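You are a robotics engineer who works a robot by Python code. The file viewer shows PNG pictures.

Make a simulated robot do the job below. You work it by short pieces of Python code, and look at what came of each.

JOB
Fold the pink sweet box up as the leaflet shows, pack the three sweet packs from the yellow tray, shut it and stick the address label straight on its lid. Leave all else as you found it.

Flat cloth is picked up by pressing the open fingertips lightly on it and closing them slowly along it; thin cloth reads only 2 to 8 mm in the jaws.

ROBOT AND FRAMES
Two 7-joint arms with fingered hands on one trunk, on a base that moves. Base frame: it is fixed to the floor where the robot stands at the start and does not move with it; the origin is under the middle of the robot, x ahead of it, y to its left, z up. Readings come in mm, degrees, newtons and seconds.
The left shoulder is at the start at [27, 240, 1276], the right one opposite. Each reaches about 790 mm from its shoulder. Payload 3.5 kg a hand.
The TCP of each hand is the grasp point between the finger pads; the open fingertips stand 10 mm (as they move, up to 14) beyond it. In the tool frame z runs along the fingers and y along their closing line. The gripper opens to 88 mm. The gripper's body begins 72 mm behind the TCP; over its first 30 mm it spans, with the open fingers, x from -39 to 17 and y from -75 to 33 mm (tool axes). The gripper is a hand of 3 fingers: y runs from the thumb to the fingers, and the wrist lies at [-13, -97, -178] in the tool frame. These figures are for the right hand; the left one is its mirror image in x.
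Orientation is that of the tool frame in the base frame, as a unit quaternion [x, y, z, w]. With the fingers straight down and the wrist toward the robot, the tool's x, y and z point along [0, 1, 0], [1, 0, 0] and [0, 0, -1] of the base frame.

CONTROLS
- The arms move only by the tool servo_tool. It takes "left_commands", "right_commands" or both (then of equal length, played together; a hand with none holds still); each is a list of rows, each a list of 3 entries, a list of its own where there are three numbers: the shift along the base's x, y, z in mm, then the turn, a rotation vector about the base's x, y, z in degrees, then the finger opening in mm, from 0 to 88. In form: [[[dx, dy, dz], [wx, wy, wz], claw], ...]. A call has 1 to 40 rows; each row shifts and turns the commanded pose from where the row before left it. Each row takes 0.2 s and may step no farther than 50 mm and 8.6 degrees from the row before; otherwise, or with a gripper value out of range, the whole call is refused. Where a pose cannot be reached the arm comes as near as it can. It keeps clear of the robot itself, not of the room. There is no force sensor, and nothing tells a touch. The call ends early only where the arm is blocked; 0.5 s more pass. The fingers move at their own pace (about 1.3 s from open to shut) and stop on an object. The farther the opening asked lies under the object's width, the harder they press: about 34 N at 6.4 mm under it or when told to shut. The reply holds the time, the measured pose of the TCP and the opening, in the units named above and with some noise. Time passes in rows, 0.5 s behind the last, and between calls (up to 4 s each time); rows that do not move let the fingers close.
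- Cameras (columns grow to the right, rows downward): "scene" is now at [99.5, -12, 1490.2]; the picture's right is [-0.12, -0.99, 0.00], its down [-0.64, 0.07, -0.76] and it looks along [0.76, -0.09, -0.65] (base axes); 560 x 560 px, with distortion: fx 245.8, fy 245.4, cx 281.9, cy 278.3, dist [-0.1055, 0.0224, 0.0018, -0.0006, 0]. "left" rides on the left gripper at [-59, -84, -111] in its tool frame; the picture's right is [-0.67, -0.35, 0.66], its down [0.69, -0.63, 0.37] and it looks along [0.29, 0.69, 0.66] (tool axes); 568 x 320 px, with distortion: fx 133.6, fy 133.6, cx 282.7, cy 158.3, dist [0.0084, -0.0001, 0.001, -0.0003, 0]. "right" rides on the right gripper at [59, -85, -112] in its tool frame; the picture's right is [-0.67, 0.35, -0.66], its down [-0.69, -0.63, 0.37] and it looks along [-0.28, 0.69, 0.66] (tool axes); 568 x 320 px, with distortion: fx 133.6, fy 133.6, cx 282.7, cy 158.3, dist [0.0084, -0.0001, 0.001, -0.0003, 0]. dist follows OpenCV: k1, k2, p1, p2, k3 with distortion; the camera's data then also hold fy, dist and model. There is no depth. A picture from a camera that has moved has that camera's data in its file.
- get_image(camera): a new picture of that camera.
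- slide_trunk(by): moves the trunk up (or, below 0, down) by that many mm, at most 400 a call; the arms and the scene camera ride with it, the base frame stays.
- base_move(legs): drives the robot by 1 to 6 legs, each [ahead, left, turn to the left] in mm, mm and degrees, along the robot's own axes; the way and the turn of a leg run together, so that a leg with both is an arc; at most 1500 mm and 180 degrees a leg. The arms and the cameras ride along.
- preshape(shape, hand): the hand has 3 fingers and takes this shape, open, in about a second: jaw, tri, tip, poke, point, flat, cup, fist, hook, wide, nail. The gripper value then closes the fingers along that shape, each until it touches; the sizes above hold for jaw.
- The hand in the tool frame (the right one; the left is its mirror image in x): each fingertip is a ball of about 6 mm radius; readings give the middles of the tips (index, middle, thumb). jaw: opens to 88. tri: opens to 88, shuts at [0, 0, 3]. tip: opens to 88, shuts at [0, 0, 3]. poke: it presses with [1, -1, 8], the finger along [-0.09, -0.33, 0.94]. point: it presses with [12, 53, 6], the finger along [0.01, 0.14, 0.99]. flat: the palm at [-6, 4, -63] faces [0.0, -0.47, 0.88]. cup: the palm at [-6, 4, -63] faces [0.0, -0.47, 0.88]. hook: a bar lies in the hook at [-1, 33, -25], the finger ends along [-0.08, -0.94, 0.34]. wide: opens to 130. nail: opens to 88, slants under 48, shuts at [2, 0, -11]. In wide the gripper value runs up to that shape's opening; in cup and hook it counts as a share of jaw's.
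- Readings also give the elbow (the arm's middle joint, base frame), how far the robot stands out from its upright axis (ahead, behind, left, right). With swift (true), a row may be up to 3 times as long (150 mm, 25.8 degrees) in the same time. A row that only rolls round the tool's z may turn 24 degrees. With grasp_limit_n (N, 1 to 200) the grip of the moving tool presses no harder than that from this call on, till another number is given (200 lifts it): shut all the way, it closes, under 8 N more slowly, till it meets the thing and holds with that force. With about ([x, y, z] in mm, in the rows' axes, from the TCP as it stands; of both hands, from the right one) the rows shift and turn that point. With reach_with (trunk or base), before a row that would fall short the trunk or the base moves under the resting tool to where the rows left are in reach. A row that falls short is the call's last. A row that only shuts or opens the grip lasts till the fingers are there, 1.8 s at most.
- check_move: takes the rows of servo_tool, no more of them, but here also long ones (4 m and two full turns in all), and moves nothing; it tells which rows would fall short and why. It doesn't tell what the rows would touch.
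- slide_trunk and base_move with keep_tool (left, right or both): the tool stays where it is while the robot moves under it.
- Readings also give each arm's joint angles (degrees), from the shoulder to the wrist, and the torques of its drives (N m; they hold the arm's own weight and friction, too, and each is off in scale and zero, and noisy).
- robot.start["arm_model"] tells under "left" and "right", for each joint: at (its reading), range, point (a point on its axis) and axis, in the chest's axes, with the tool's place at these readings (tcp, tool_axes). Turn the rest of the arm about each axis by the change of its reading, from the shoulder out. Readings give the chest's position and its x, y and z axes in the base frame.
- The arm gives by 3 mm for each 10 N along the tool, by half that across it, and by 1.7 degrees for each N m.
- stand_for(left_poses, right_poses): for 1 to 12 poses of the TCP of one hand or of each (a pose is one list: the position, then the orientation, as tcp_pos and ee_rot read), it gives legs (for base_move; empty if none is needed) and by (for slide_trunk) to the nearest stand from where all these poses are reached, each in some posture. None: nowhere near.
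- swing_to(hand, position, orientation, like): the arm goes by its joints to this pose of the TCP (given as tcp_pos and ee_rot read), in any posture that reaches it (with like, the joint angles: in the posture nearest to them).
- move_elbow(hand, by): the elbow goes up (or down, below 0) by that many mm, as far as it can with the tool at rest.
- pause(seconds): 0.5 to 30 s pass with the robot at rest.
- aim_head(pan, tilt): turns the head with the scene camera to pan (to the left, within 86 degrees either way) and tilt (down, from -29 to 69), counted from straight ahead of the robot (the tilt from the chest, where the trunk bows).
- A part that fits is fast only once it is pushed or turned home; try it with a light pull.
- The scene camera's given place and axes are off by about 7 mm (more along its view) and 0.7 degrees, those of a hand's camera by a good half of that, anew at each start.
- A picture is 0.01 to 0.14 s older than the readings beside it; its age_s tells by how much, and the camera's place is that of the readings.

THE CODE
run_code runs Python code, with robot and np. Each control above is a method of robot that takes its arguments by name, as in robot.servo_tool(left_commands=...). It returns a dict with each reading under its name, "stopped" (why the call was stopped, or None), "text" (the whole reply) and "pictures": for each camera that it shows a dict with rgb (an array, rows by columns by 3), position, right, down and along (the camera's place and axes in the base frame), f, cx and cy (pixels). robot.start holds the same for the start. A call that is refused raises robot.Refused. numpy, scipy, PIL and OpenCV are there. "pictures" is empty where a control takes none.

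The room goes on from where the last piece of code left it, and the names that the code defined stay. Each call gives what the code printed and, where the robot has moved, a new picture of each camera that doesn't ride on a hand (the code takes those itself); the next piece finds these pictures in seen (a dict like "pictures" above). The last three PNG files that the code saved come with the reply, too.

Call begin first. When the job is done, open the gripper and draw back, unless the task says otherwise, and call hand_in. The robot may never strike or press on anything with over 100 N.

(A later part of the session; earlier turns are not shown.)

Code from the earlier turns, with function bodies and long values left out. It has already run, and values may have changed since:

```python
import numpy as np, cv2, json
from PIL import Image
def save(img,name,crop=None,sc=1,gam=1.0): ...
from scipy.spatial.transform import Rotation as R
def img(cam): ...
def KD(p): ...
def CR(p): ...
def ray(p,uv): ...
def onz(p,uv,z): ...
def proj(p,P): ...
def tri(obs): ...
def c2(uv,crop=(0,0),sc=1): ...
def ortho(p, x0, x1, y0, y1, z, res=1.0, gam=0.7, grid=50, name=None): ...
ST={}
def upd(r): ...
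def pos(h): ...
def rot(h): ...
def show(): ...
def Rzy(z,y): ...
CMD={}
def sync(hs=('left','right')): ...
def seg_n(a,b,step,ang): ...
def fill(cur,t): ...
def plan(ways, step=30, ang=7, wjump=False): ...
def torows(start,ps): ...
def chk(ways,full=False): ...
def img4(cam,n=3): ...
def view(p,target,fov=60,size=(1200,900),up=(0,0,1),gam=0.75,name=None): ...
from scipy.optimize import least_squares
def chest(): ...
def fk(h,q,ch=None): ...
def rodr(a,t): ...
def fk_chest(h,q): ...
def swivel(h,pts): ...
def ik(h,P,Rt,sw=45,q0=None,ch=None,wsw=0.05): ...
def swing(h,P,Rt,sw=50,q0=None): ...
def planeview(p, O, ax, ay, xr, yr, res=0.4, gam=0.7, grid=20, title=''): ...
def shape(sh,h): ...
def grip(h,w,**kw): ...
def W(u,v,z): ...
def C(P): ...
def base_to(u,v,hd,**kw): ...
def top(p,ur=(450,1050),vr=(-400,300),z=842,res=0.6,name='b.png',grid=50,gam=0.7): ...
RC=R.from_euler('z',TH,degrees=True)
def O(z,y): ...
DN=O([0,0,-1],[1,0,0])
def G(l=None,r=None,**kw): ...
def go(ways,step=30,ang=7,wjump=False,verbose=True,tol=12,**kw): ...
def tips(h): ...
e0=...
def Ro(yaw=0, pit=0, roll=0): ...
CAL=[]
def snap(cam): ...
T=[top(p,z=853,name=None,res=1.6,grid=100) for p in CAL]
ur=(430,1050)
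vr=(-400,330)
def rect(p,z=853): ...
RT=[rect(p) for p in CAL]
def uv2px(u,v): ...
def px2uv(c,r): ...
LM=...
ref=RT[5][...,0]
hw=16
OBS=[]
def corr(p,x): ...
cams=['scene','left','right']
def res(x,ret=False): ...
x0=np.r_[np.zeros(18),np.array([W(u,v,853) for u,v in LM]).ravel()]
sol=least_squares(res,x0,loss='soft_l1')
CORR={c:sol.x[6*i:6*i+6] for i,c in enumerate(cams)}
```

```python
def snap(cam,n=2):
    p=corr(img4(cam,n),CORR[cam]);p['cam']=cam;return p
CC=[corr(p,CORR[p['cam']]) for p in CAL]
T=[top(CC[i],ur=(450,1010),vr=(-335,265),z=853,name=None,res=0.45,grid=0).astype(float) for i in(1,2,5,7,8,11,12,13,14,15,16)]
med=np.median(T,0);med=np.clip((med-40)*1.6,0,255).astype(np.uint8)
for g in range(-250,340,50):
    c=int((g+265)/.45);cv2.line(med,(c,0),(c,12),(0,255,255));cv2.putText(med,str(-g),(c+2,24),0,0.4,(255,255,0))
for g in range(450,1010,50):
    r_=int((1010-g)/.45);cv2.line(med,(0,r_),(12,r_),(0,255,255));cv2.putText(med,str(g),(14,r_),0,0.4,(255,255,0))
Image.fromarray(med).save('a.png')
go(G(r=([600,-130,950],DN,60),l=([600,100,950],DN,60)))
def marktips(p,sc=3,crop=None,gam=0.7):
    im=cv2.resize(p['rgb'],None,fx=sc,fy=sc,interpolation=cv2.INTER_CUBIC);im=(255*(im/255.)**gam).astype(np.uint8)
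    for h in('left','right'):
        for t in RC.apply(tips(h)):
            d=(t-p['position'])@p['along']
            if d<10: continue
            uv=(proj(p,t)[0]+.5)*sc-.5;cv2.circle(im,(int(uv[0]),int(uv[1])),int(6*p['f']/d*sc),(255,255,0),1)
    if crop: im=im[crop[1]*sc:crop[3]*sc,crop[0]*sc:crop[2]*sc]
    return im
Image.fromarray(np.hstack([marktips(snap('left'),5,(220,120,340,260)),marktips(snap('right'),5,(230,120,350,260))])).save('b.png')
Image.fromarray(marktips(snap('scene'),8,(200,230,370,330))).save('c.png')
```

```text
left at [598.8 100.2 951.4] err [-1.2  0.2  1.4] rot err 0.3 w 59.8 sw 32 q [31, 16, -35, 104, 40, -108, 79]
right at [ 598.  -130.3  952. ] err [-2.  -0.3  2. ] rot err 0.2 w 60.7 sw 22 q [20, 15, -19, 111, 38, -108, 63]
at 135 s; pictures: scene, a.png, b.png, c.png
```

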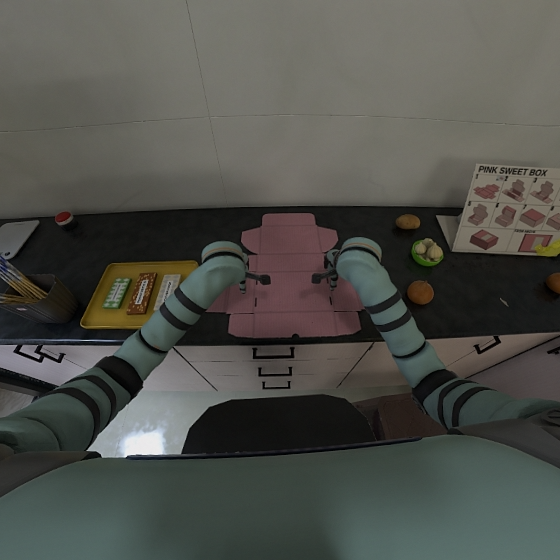

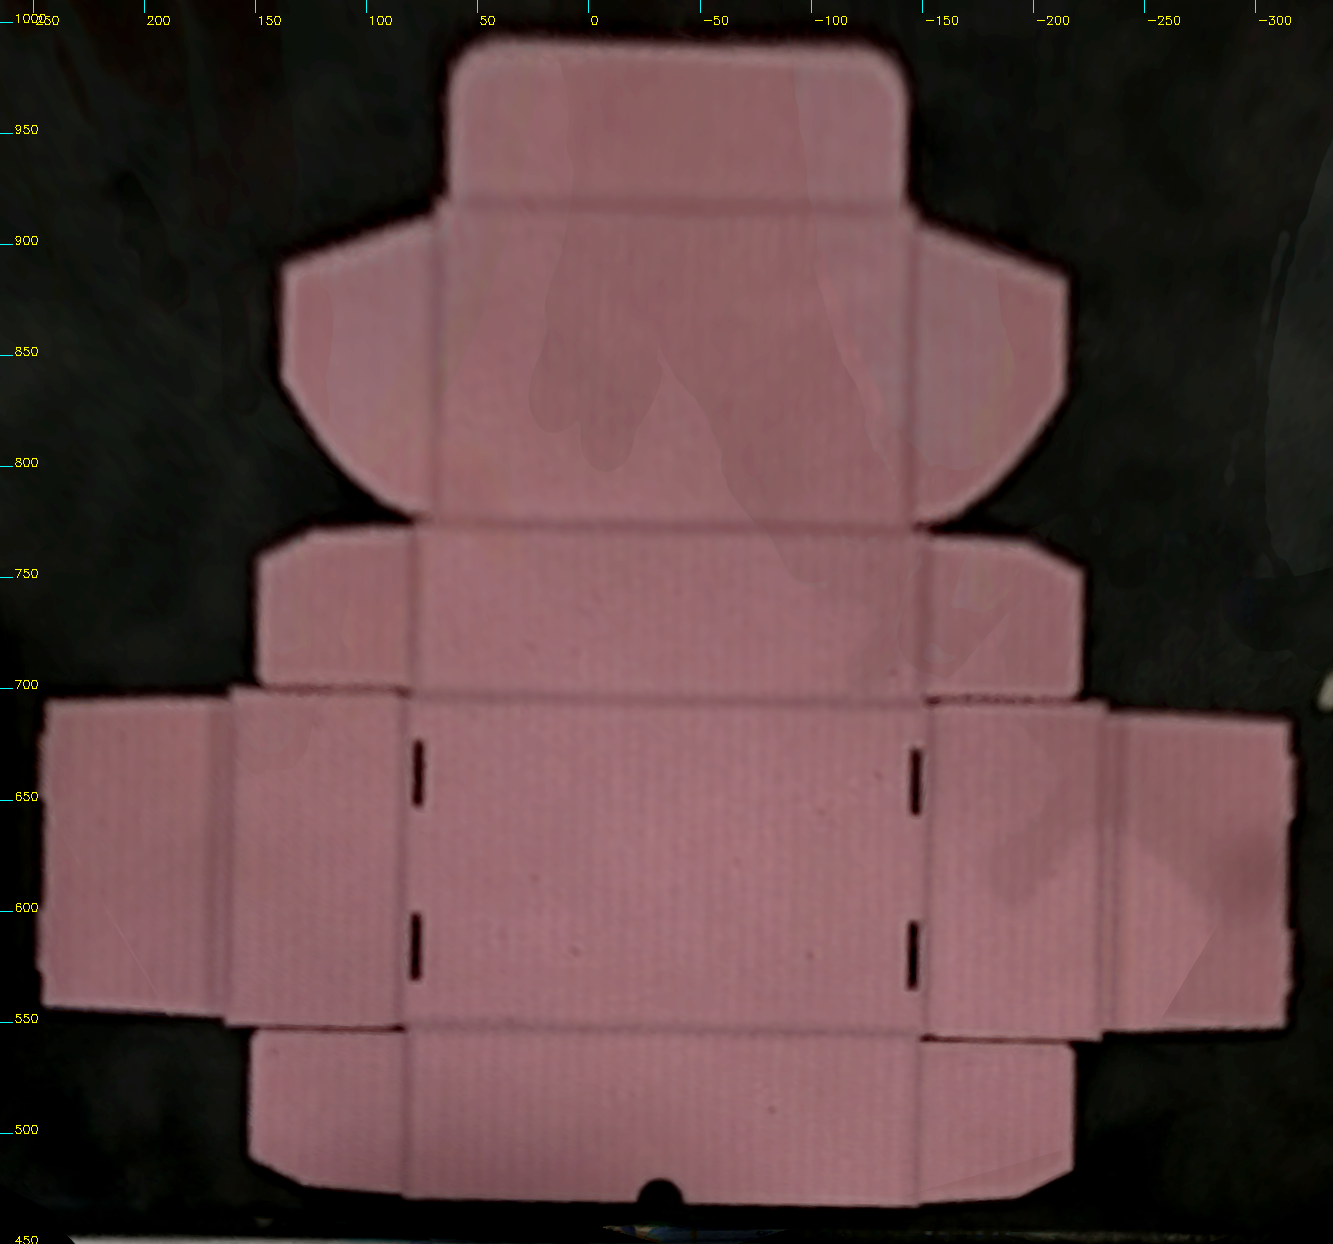

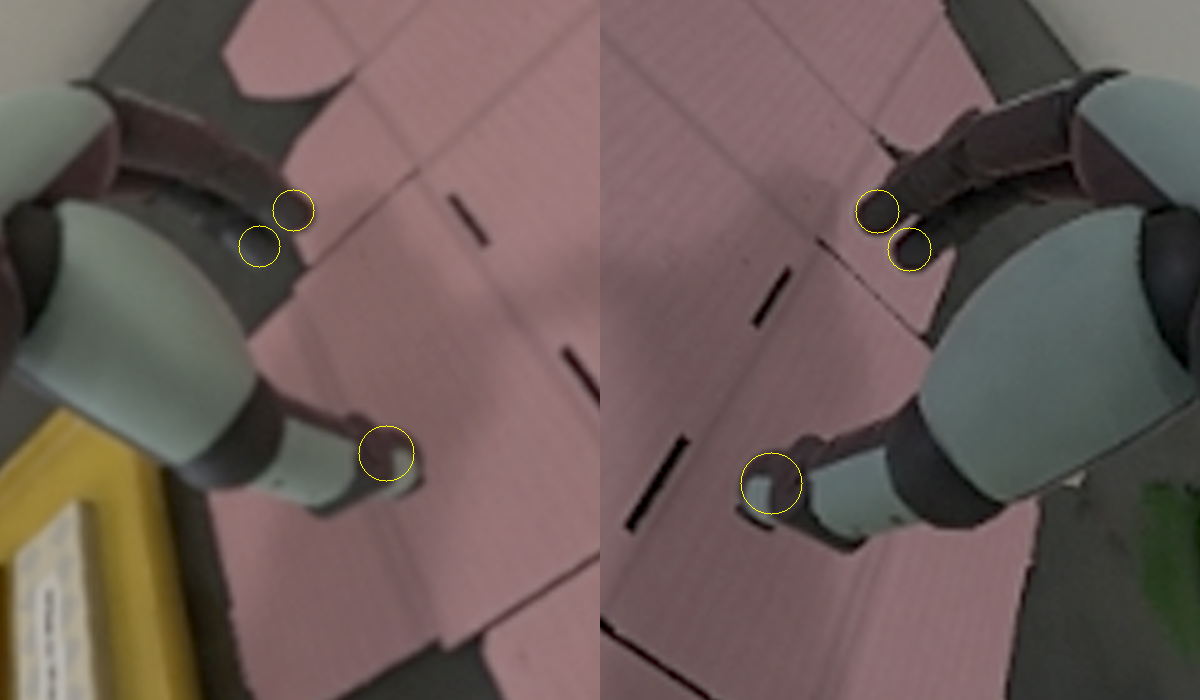

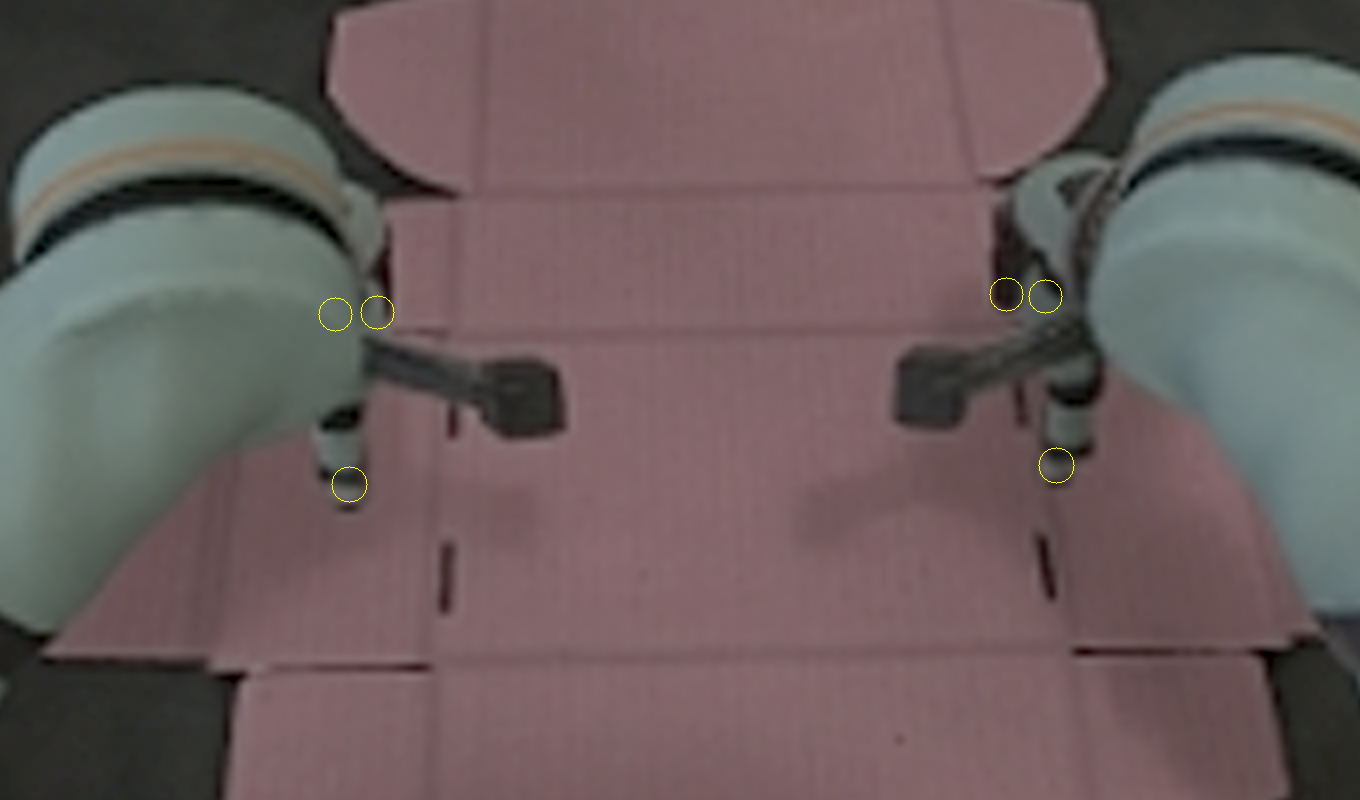

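```python
ZT=851.0; ZB=852.0   # table, board mid-plane
# panel: parent, hinge origin in parent (x,y), direction angle of outward axis in parent, polygon in (out, along)
def rectp(L_,w0,w1=None):
    w1=w0 if w1 is None else w1; return [(0,-w0),(L_,-w1),(L_,w1),(0,w0)]
cf=lambda sg:[(0,sg*1.5),(70,sg*2),(70,sg*59),(46,sg*71),(0,sg*74)]
ear=lambda sg:[(0,sg*4),(12,sg*6),(24,sg*13),(47,sg*34),(70,sg*63),(70,sg*113),(0,sg*139)]
PAN={'base':(None,None,None,[(-75,-117),(75,-117),(75,117),(-75,117)]),
'F':('base',(-75,0),180,rectp(76.5,115.5)),
'B':('base',(75,0),0,rectp(77.5,115.3)),
'FL':('F',(0,-115.5),-90,cf(1)),'FR':('F',(0,115.5),90,cf(-1)),
'BL':('B',(0,115.3),90,cf(-1)),'BR':('B',(0,-115.3),-90,cf(1)),
'L':('base',(0,117),90,rectp(79.7,75)),'R':('base',(0,-117),-90,rectp(79.7,75)),
'L1':('L',(79.7,0),0,rectp(7.5,72)),'R1':('R',(79.7,0),0,rectp(7.5,72)),
'L2':('L1',(7.5,0),0,rectp(76,72,69)),'R2':('R1',(7.5,0),0,rectp(76,72,69)),
'lid':('B',(77.5,0),0,rectp(142.6,108)),
'T':('lid',(142.6,0),0,[(0,-103),(57,-103),(70,-98),(75,-85),(75,85),(70,98),(57,103),(0,103)]),
'EL':('lid',(0,108),90,ear(-1)),'ER':('lid',(0,-108),-90,ear(1))}
BX={k:0. for k in PAN if k!='base'};BX.update(u=620.7,v=-34.5,yaw=-1.0,z=ZB,pitch=0.,roll=0.)
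def frames(b=None):
    b=b or BX;F={}
    F['base']=(R.from_euler('ZYX',[b['yaw'],b['pitch'],b['roll']],degrees=True).as_matrix(),np.array([b['u'],b['v'],b['z']]))
    for k,(par,o,d,poly) in PAN.items():
        if par is None: continue
        M,t=F[par];F[k]=(M@rodr([0,0,1],np.radians(d))@rodr([0,-1,0],np.radians(b[k])),t+M@np.array([o[0],o[1],0]))
    return F
def PP(k,x,y,z=0,**kw):
    M,t=frames({**BX,**kw})[k];return t+M@np.array([x,y,z],float)
def polys(b=None):
    F=frames(b);return {k:np.array([F[k][1]+F[k][0]@np.array([x,y,0]) for x,y in PAN[k][3]]) for k in PAN}
def overlay(p,b=None,sc=3,crop=None,gam=0.7,col=(0,255,0),tipsm=True,keys=None):
    im=marktips(p,sc,None,gam) if tipsm else (255*(cv2.resize(p['rgb'],None,fx=sc,fy=sc,interpolation=cv2.INTER_CUBIC)/255.)**gam).astype(np.uint8)
    ov=im.copy()
    for k,P in polys(b).items():
        if keys and k not in keys: continue
        Q=np.vstack([np.linspace(P[i],P[(i+1)%len(P)],8) for i in range(len(P))]);Q=RC.apply(Q)
        Pc=(Q-p['position'])@CR(p).T
        ok=(Pc[:,2]>5)&(np.hypot(Pc[:,0],Pc[:,1])<2.7*Pc[:,2]);uv=(proj(p,Q)+.5)*sc-.5
        for i in range(len(Q)-1):
            if ok[i] and ok[i+1]: cv2.line(ov,tuple(uv[i].round().astype(int)),tuple(uv[i+1].round().astype(int)),col,1,cv2.LINE_AA)
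    im=cv2.addWeighted(im,.4,ov,.6,0)
    if crop: im=im[int(crop[1]*sc):int(crop[3]*sc),int(crop[0]*sc):int(crop[2]*sc)]
    return im
PIC={}
def look(cams=('scene','left','right'),b=None,crop=(170,170,420,370),ov=True):
    for c,nm in zip(cams,('a.png','b.png','c.png')):
        p=PIC[c]=snap(c)
        kw=dict(sc=5,crop=crop) if c=='scene' else dict(sc=2)
        Image.fromarray(overlay(p,b,keys=None if ov else ['x'],tipsm=ov,**kw)).save(nm)
look()
```

```text
at 135 s; pictures: a.png, b.png, c.png
```

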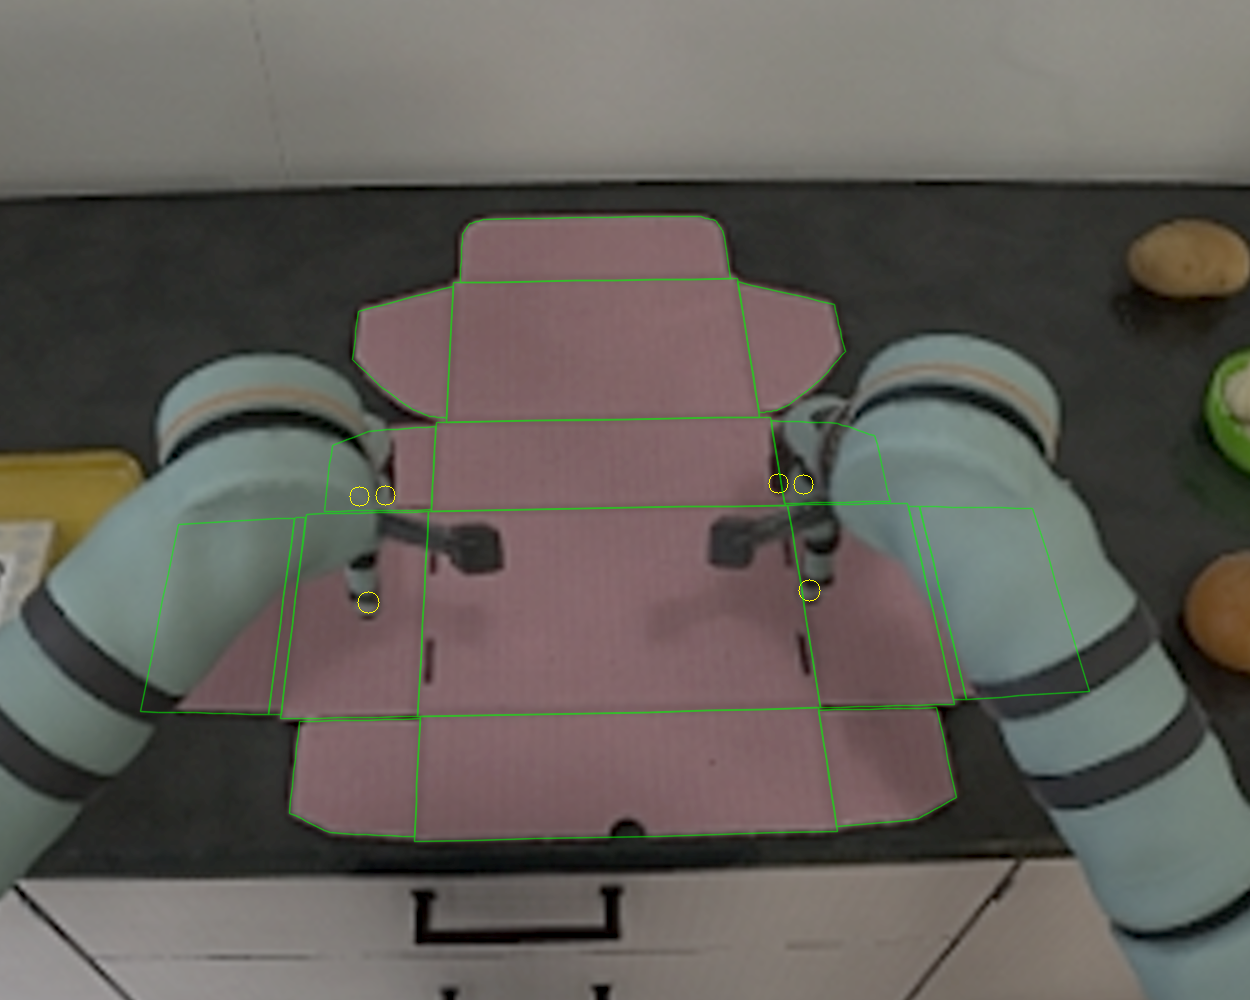

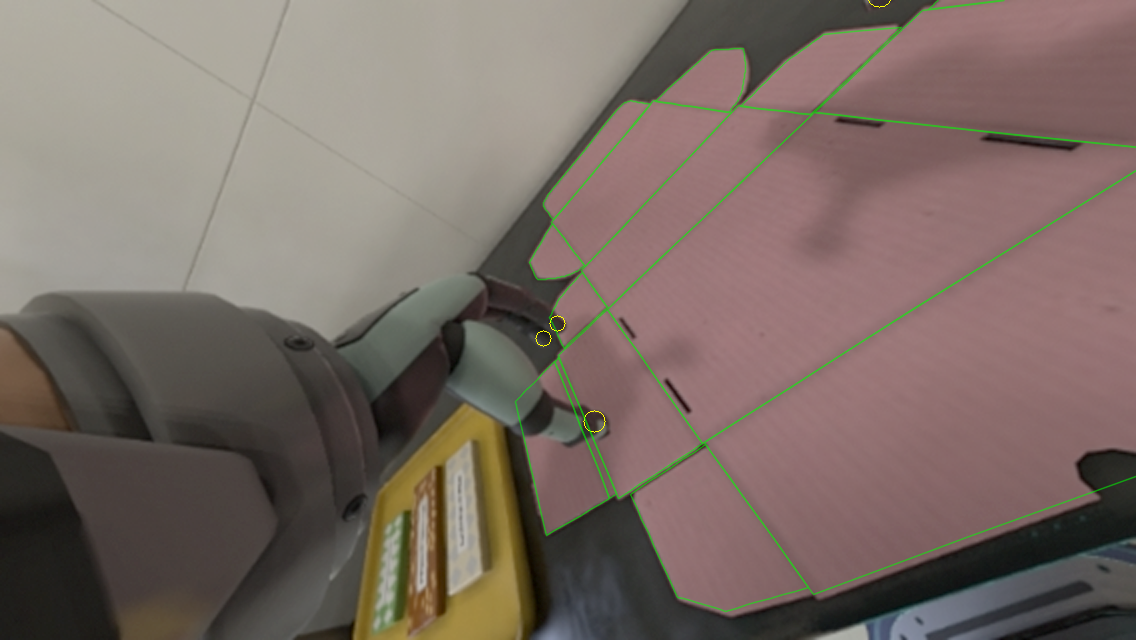

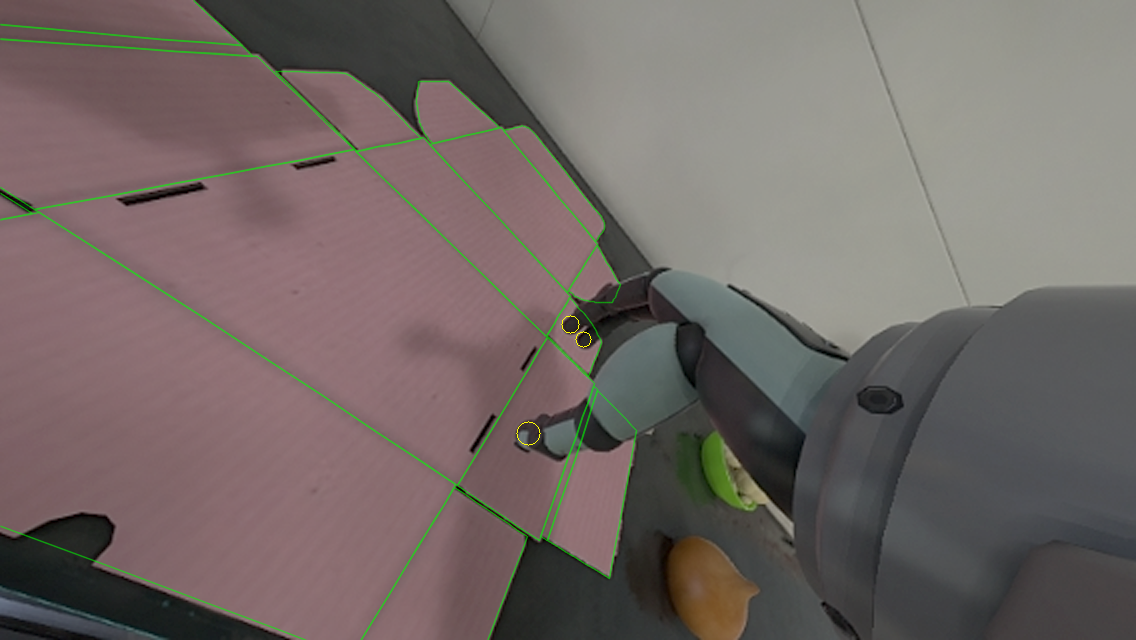

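```python
def cur(h): return C(CMD[h][0])
def H(h,p=None,r=None,w=None,**kw): return G(**{h[0]:(p,r,w)},**kw)
def touch(h,d=(0,0,-1),maxd=15,stp=1.0,thr=1.5,verbose=True):
    d=np.array(d,float);d/=np.linalg.norm(d);p0=cur(h);log=[];e0=None
    for k in range(1,int(maxd/stp)+1):
        go(H(h,p0+d*stp*k),verbose=False)
        e=(cur(h)-C(pos(h)))@d;log.append(round(e,1))
        if k==1: e0=e
        e0=min(e0,e)
        if e-e0>thr: break
    if verbose: print(h,'touch',log,'tips',tips(h).round(1).tolist(),'cmd',cur(h),ST[h+'_joint torques'][:4])
    return e-e0>thr
go(G(r=([560,-260,980],Ro(40),60),l=([641,-15,900],Ro(-75),60)))
go(H('left',[641,-15,868]))
touch('left',thr=2)
```

```text
left at [638.7 -17.3 900.2] err [-2.3 -2.3  0.2] rot err 0.2 w 60.6 sw 50 q [53, 12, -47, 59, 86, -68, -20]
right at [ 557.6 -261.7  980.2] err [-2.4 -1.7  0.2] rot err 0.2 w 61.0 sw 45 q [11, 42, -3, 113, 85, -93, 12]
left at [638.9 -15.9 868.2] err [-2.1 -0.9  0.2] rot err 0.2 w 60.6 sw 48 q [52, 9, -46, 52, 85, -64, -27]
left touch [np.float64(-1.5), np.float64(0.6)] tips [[642.4, -52.4, 863.0], [656.2, -47.8, 863.6], [628.6, 20.4, 864.2]] cmd [641. -15. 866.] [14.47, 1.0, 4.93, 2.35]
at 141 s; pictures: scene
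```

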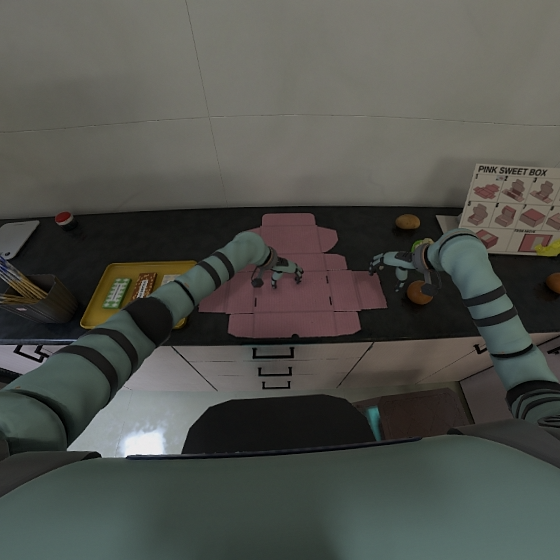

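```python
def touch(h,d=(0,0,-1),maxd=15,stp=1.0,thr=2.8,verbose=True):
    d=np.array(d,float);d/=np.linalg.norm(d);p0=cur(h);log=[]
    for k in range(1,int(maxd/stp)+1):
        go(H(h,p0+d*stp*k),verbose=False)
        e=(cur(h)-C(pos(h)))@d;log.append((round(float(e),1),round(float(tips(h)[:,2].min()),1),round(ST[h+'_joint torques'][0],1)))
        if e>thr: break
    if verbose: print(h,'touch',log,'\n tips',tips(h).round(1).tolist(),'cmd',cur(h))
    return e>thr
touch('left',thr=3)
```

```text
left touch [(-0.5, 860.9, 13.9), (0.5, 860.9, 14.1), (-0.6, 858.4, 14.1), (0.1, 858.6, 13.4), (1.0, 858.6, 11.8), (1.9, 858.5, 11.6), (3.2, 859.0, 9.8)] 
 tips [[644.3, -53.6, 859.0], [658.4, -47.8, 859.2], [630.7, 19.3, 859.4]] cmd [641. -15. 859.]
at 144 s; pictures: scene
```

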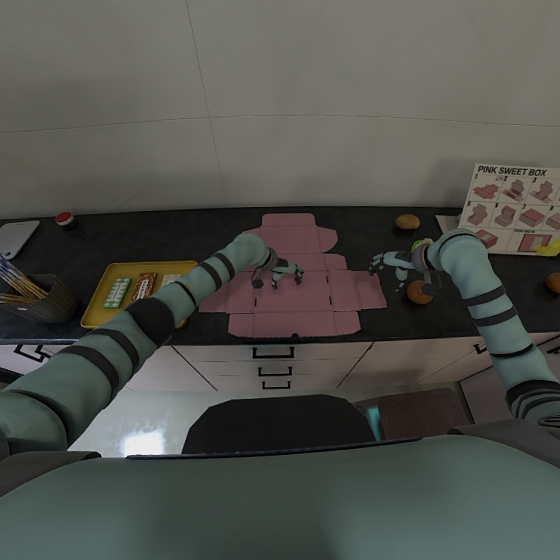

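```python
go(H('left',[591,-15,859.5]),step=6)
BX['u']-=50
look(('scene','right'))
```

```text
left at [590.6 -16.1 863.5] err [-0.4 -1.1  4. ] rot err 0.4 w 61.1 sw 49 q [45, 14, -50, 69, 78, -64, -16]
at 146 s; pictures: scene, a.png, b.png
```

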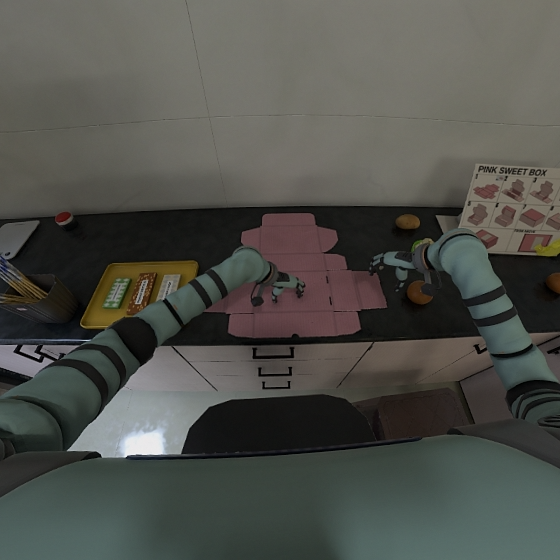

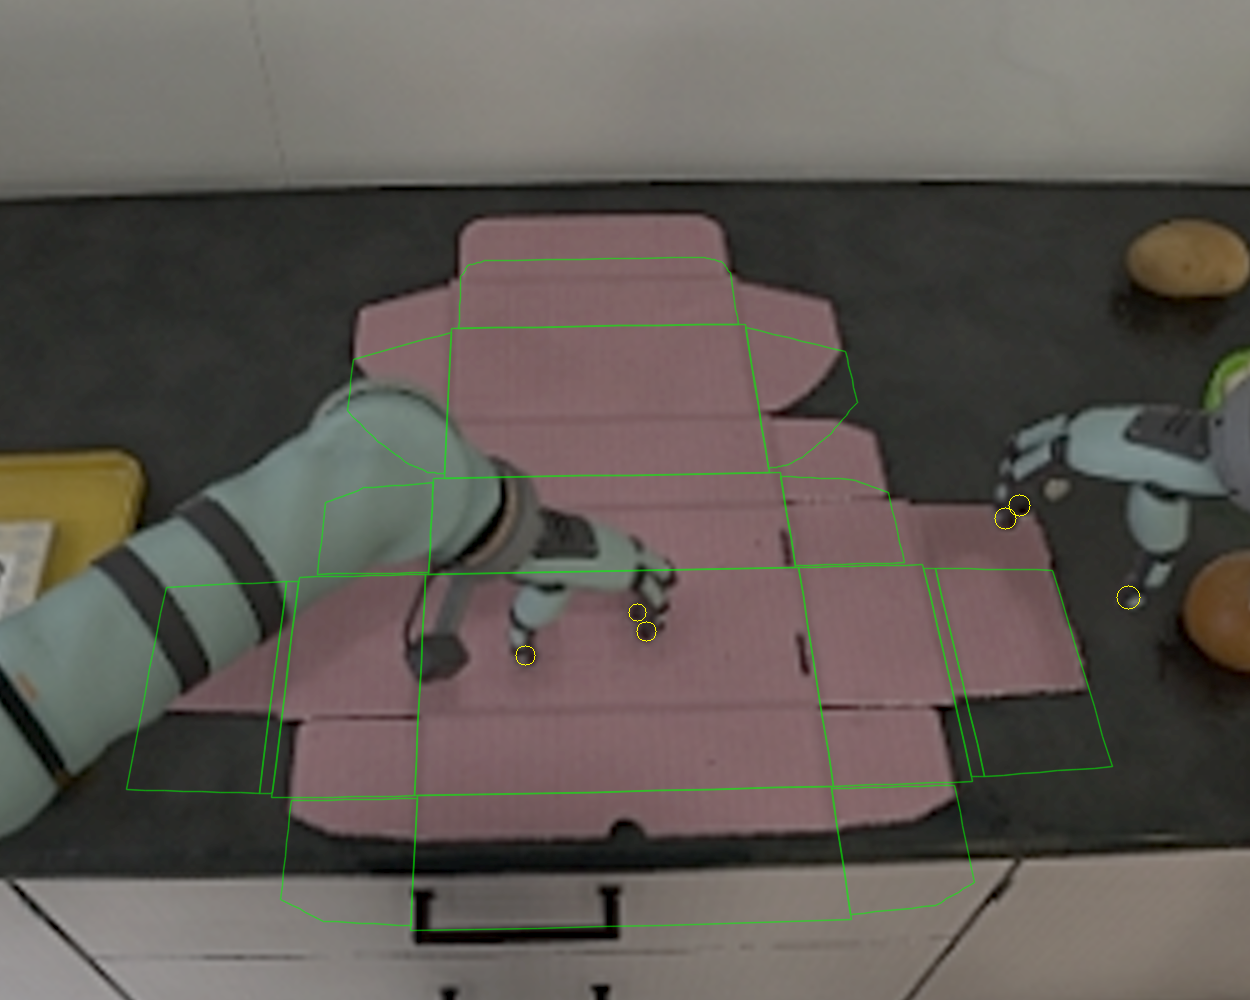

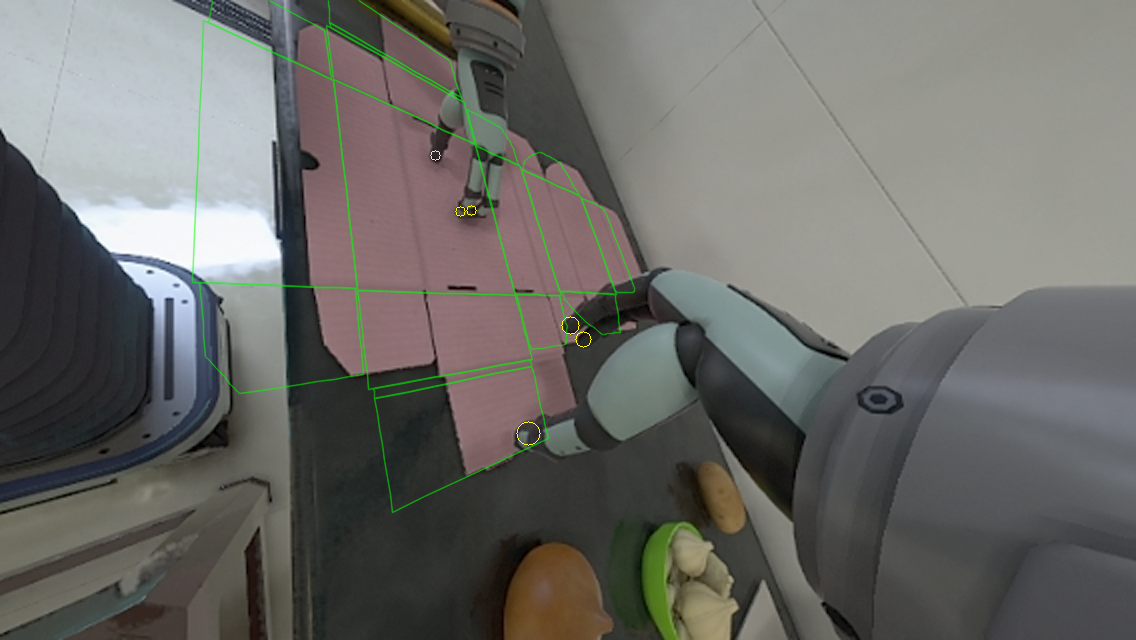

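```python
BX['u']+=50
def tipt(h,i): return np.array(ST[h+'_fingertips'][i],float)
def T(h,p,r,tp,w=None,**kw):
    # pose that puts tool point tp at counter point p
    return G(**{h[0]:(np.array(p,float)-C(r.apply(tp)),r,w)},**kw)
go(H('left',[570,60,920]))
shape('flat','left');print(ST['left_fingertips'])
FLT={'left':tipt('left',1),'right':tipt('left',1)*[-1,1,1]}
Rh=Ro(-60,-12)
go([T('left',[590,-34,900],Rh,FLT['left']),T('left',[590,-34,864],Rh,FLT['left'])])
touch('left',thr=2.5)
```

```text
left at [568.   60.5 919.2] err [-2.   0.5 -0.8] rot err 0.1 w 61.1 sw 55 q [41, 30, -47, 92, 85, -73, -6]
[[-9.9, 78.3, -18.0], [9.0, 86.4, -13.8], [-40.9, 43.0, -38.5]]
left at [535.   35.4 869.3] err [-3.5 -1.8  0.8] rot err 0.3 w 0.0 sw 55 q [41, 24, -56, 91, 68, -79, 23]
left touch [(1.3, 867.1, 11.1), (0.9, 865.7, 11.1), (1.5, 865.3, 11.1), (0.6, 863.2, 11.0), (1.2, 863.0, 11.0), (0.8, 861.4, 11.2), (1.4, 861.2, 10.8), (1.7, 860.3, 11.2), (1.6, 859.6, 10.8), (0.8, 858.8, 10.4), (0.6, 857.1, 9.9), (1.9, 856.9, 9.7), (2.5, 856.4, 9.4)] 
 tips [[568.8, -41.8, 862.9], [588.7, -38.1, 856.4], [533.0, -28.4, 886.2]] cmd [538.5  37.2 855.5]
at 157 s; pictures: scene
```

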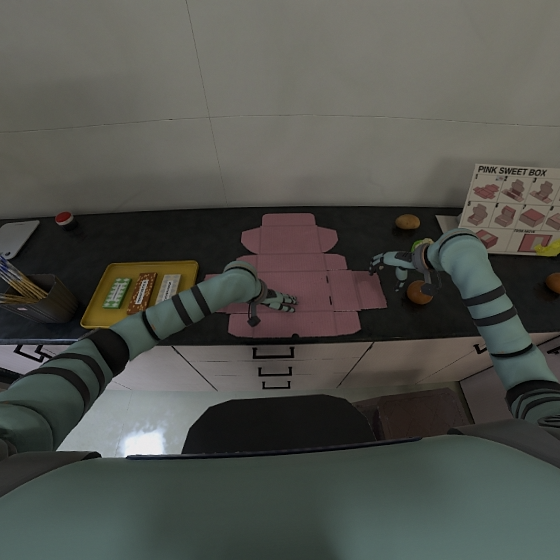

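```python
go(H('left',cur('left')+[0,0,-1.5]));print(ST['left_joint torques'],tips('left'))
go(H('left',cur('left')+[-50,0,0]),step=6);print(ST['left_joint torques'],tips('left'))
BX['u']-=50
look(('scene','right'))
```

```text
left at [537.2  36.7 855.4] err [-1.3 -0.5  1.4] rot err 0.3 w 0.0 sw 54 q [40, 23, -56, 88, 66, -76, 21]
[11.58, 1.23, 5.62, 1.95, 0.06, 0.17, 0.0] [[570.2 -41.  859.5]
 [591.5 -39.7 858.5]
 [534.4 -27.9 883. ]]
left at [488.6  34.3 855.3] err [ 0.1 -2.9  1.3] rot err 1.1 w 0.0 sw 53 q [35, 26, -59, 100, 61, -80, 29]
[6.39, 2.13, 2.11, 1.65, 0.77, -0.32, -0.22] [[522.  -43.1 860.4]
 [542.  -39.5 855.1]
 [486.  -30.  883.5]]
at 159 s; pictures: scene, a.png, b.png
```

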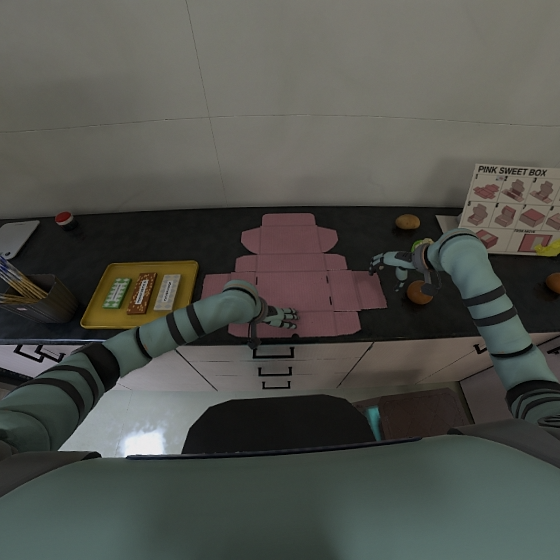

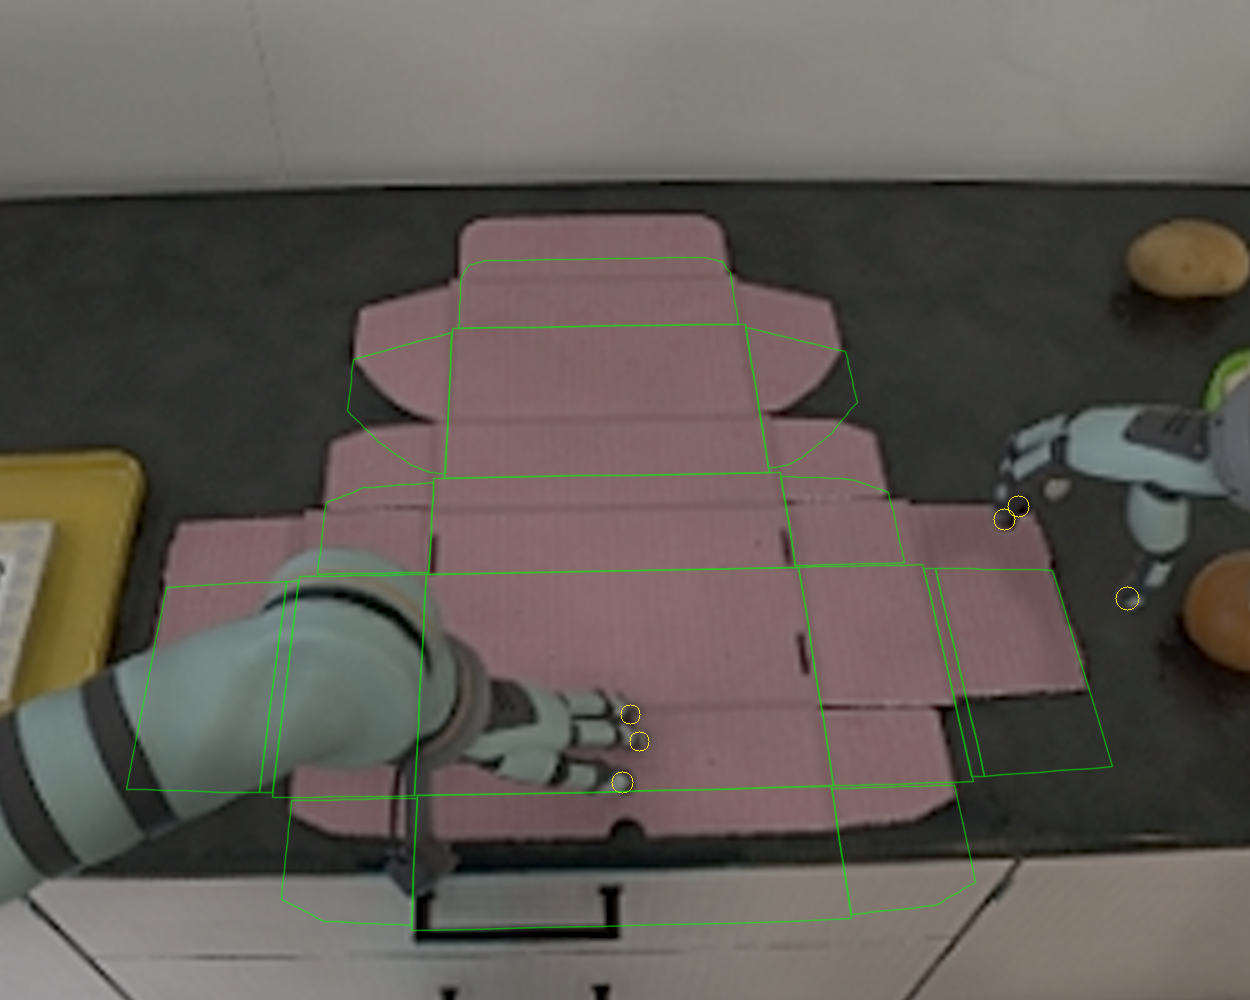

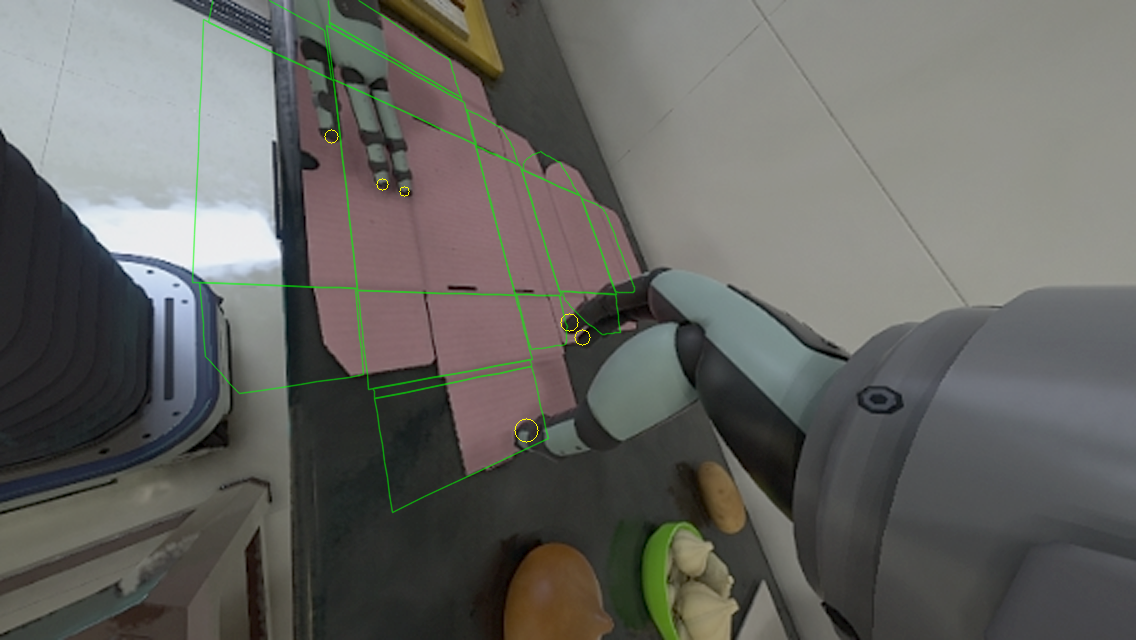

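```python
BX['u']+=50
p=PIC['right']
print(C(onz(p,[c2(u,(0,0),2) for u in[(283,250),(280,170),(285,330),(308,250),(275,60)]],851)))
go(H('left',cur('left')+[0,0,25]))
Rh=Ro(-70,-20)
go([T('left',[650,0,890],Rh,FLT['left']),T('left',[650,0,861],Rh,FLT['left'])])
shape('nail','right');grip('right',40);print(ST['right_fingertips'])
Rn=Ro(0,10)
go([T('right',[470,-150,930],Rn,tipt('right',2)),T('right',[455,-110,875],Rn,tipt('right',2))])
look(('scene','right'))
```

```text
[[ 454.6 -119.2  851. ]
 [ 456.2  -47.   851. ]
 [ 453.  -180.4  851. ]
 [ 467.6 -117.1  851. ]
 [ 458.8   75.3  851. ]]
left at [487.1  36.6 878.9] err [-1.4 -0.6 -0.1] rot err 0.2 w 0.0 sw 54 q [37, 26, -58, 103, 65, -85, 33]
left at [611.2  75.5 877.4] err [-1.  -2.2 -0.2] rot err 0.2 w 0.0 sw 60 q [53, 21, -54, 68, 84, -83, 0]
[[1.7, 23.4, -10.1], [-6.6, -3.2, -40.2], [0.8, -25.6, -12.3]]
right at [ 480.1 -112.8  870.4] err [-2.2 -2.   3.1] rot err 0.2 w 40.0 sw 7 q [-10, 12, -31, 121, 1, -77, 56]
at 167 s; pictures: scene, a.png, b.png
```

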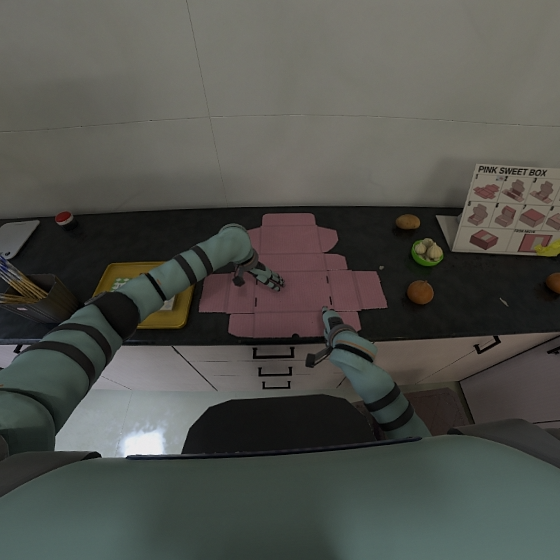

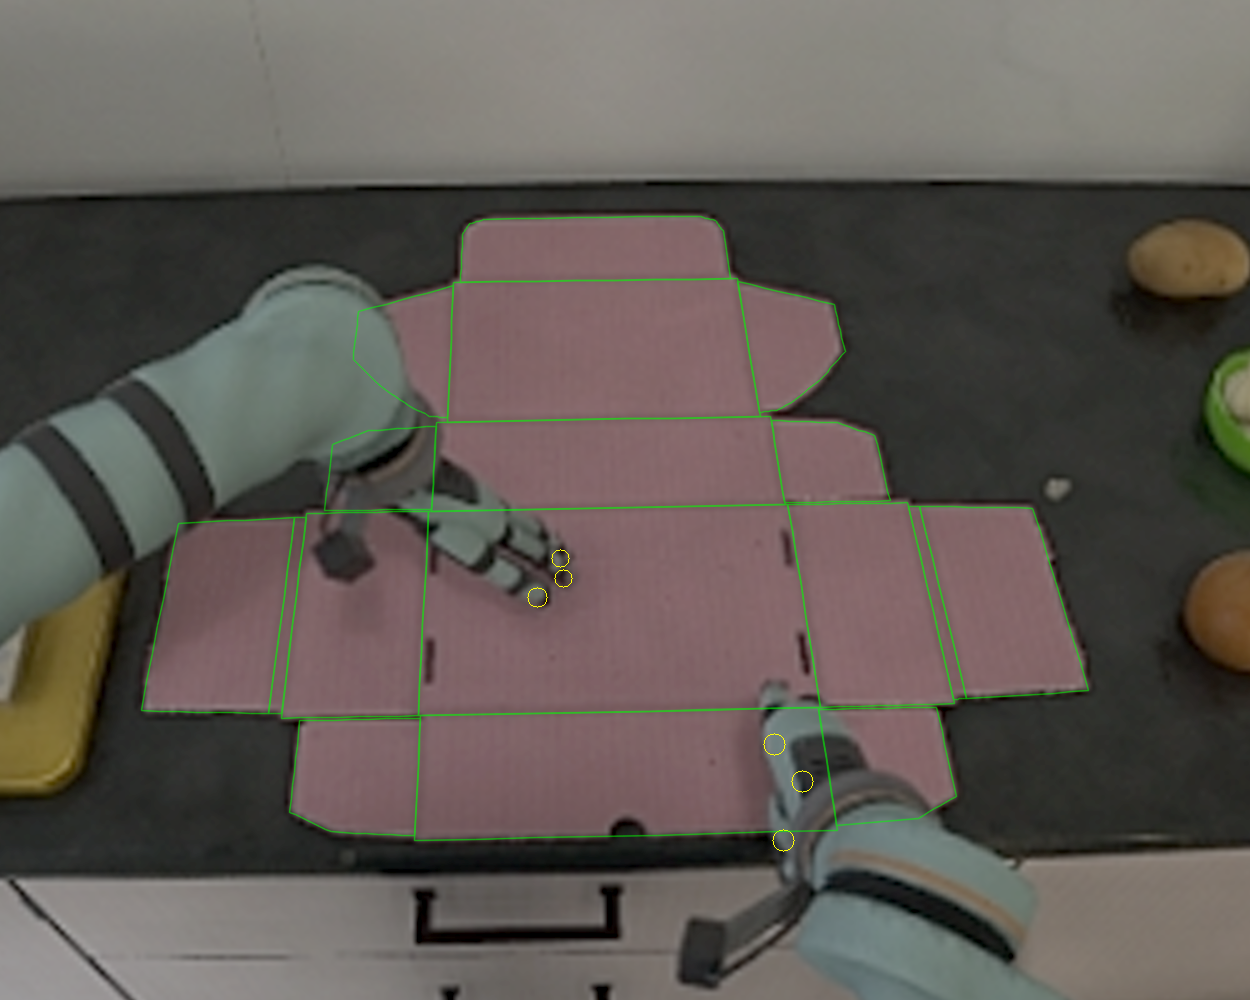

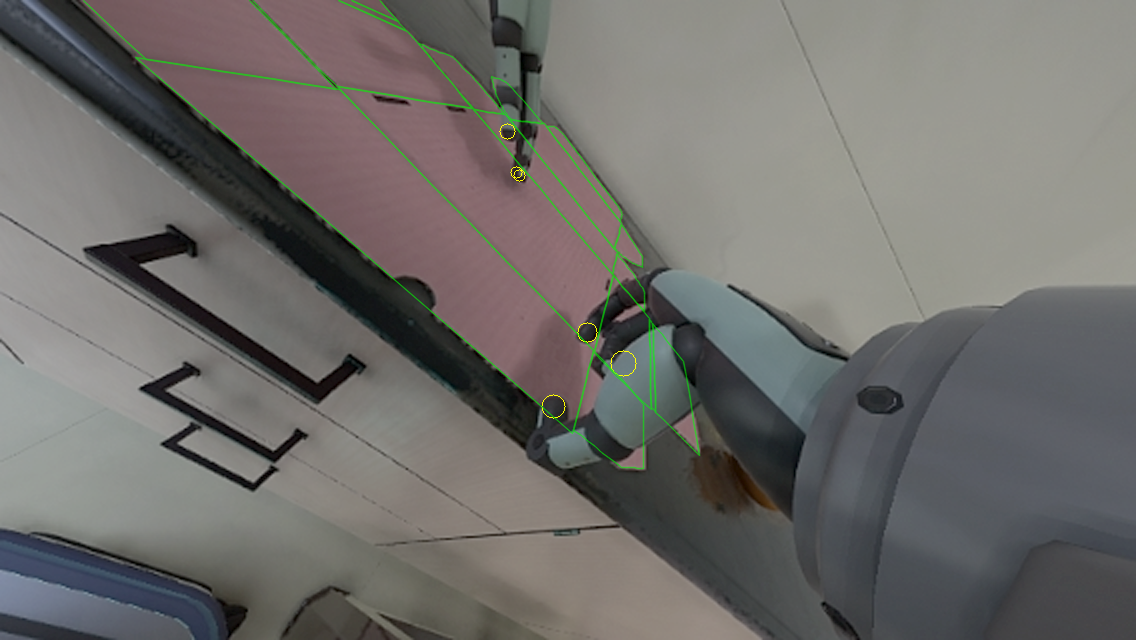

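```python
touch('left',thr=2.5,maxd=8)
go(T('right',[458.5,-100,864],Rn,tipt('right',2)))
touch('right',thr=3,maxd=10)
```

```text
left touch [(0.3, 861.6, 13.4), (0.8, 861.1, 13.5), (-0.3, 859.0, 13.7), (0.2, 858.5, 13.4), (-0.6, 856.7, 13.2), (-0.6, 856.4, 12.5), (-0.1, 856.4, 12.3), (0.8, 857.3, 11.9)] 
 tips [[630.4, -5.7, 863.4], [650.7, -6.2, 857.3], [598.5, 10.2, 890.6]] cmd [612.2  77.7 869.6]
right at [ 483.5 -103.   860.6] err [-2.6 -2.1  3. ] rot err 0.2 w 40.0 sw 6 q [-9, 11, -32, 118, -1, -75, 57]
right touch [(2.4, 865.4, 3.0), (1.8, 863.8, 2.8), (2.4, 863.4, 2.6), (2.4, 862.4, 3.2), (1.7, 860.7, 3.4), (2.7, 860.7, 3.3), (2.1, 859.1, 3.0), (1.4, 857.4, 2.8), (1.8, 856.8, 3.4), (2.8, 856.8, 3.0)] 
 tips [[508.1, -102.5, 865.5], [474.5, -108.9, 889.5], [456.9, -101.4, 856.8]] cmd [ 486.1 -100.9  847.6]
at 178 s; pictures: scene
```

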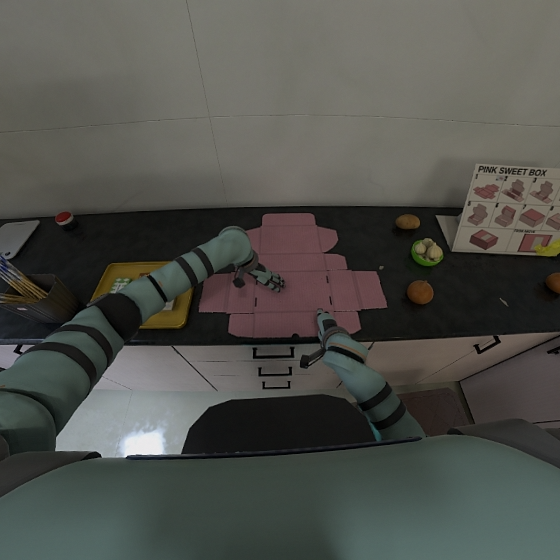

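```python
touch('left',thr=2.0,maxd=3)
touch('right',thr=4,maxd=4)
p=snap('right');Image.fromarray(overlay(p,sc=8,crop=(230,150,350,260),keys=['x'],tipsm=False,gam=0.55)).save('a.png')
p=snap('left');Image.fromarray(overlay(p,sc=2,keys=['x'])).save('b.png')
```

```text
left touch [(3.3, 858.4, 11.6)] 
 tips [[630.0, -7.4, 865.1], [649.1, -6.1, 858.4], [598.2, 8.6, 892.3]] cmd [612.2  77.7 868.6]
right touch [(2.9, 855.9, 3.7), (2.8, 854.8, 3.8), (2.1, 853.1, 3.2), (3.2, 852.5, 3.3)] 
 tips [[507.8, -103.2, 861.9], [474.2, -109.5, 885.9], [456.1, -101.6, 852.5]] cmd [ 486.1 -100.9  843.6]
at 181 s; pictures: scene, a.png, b.png
```

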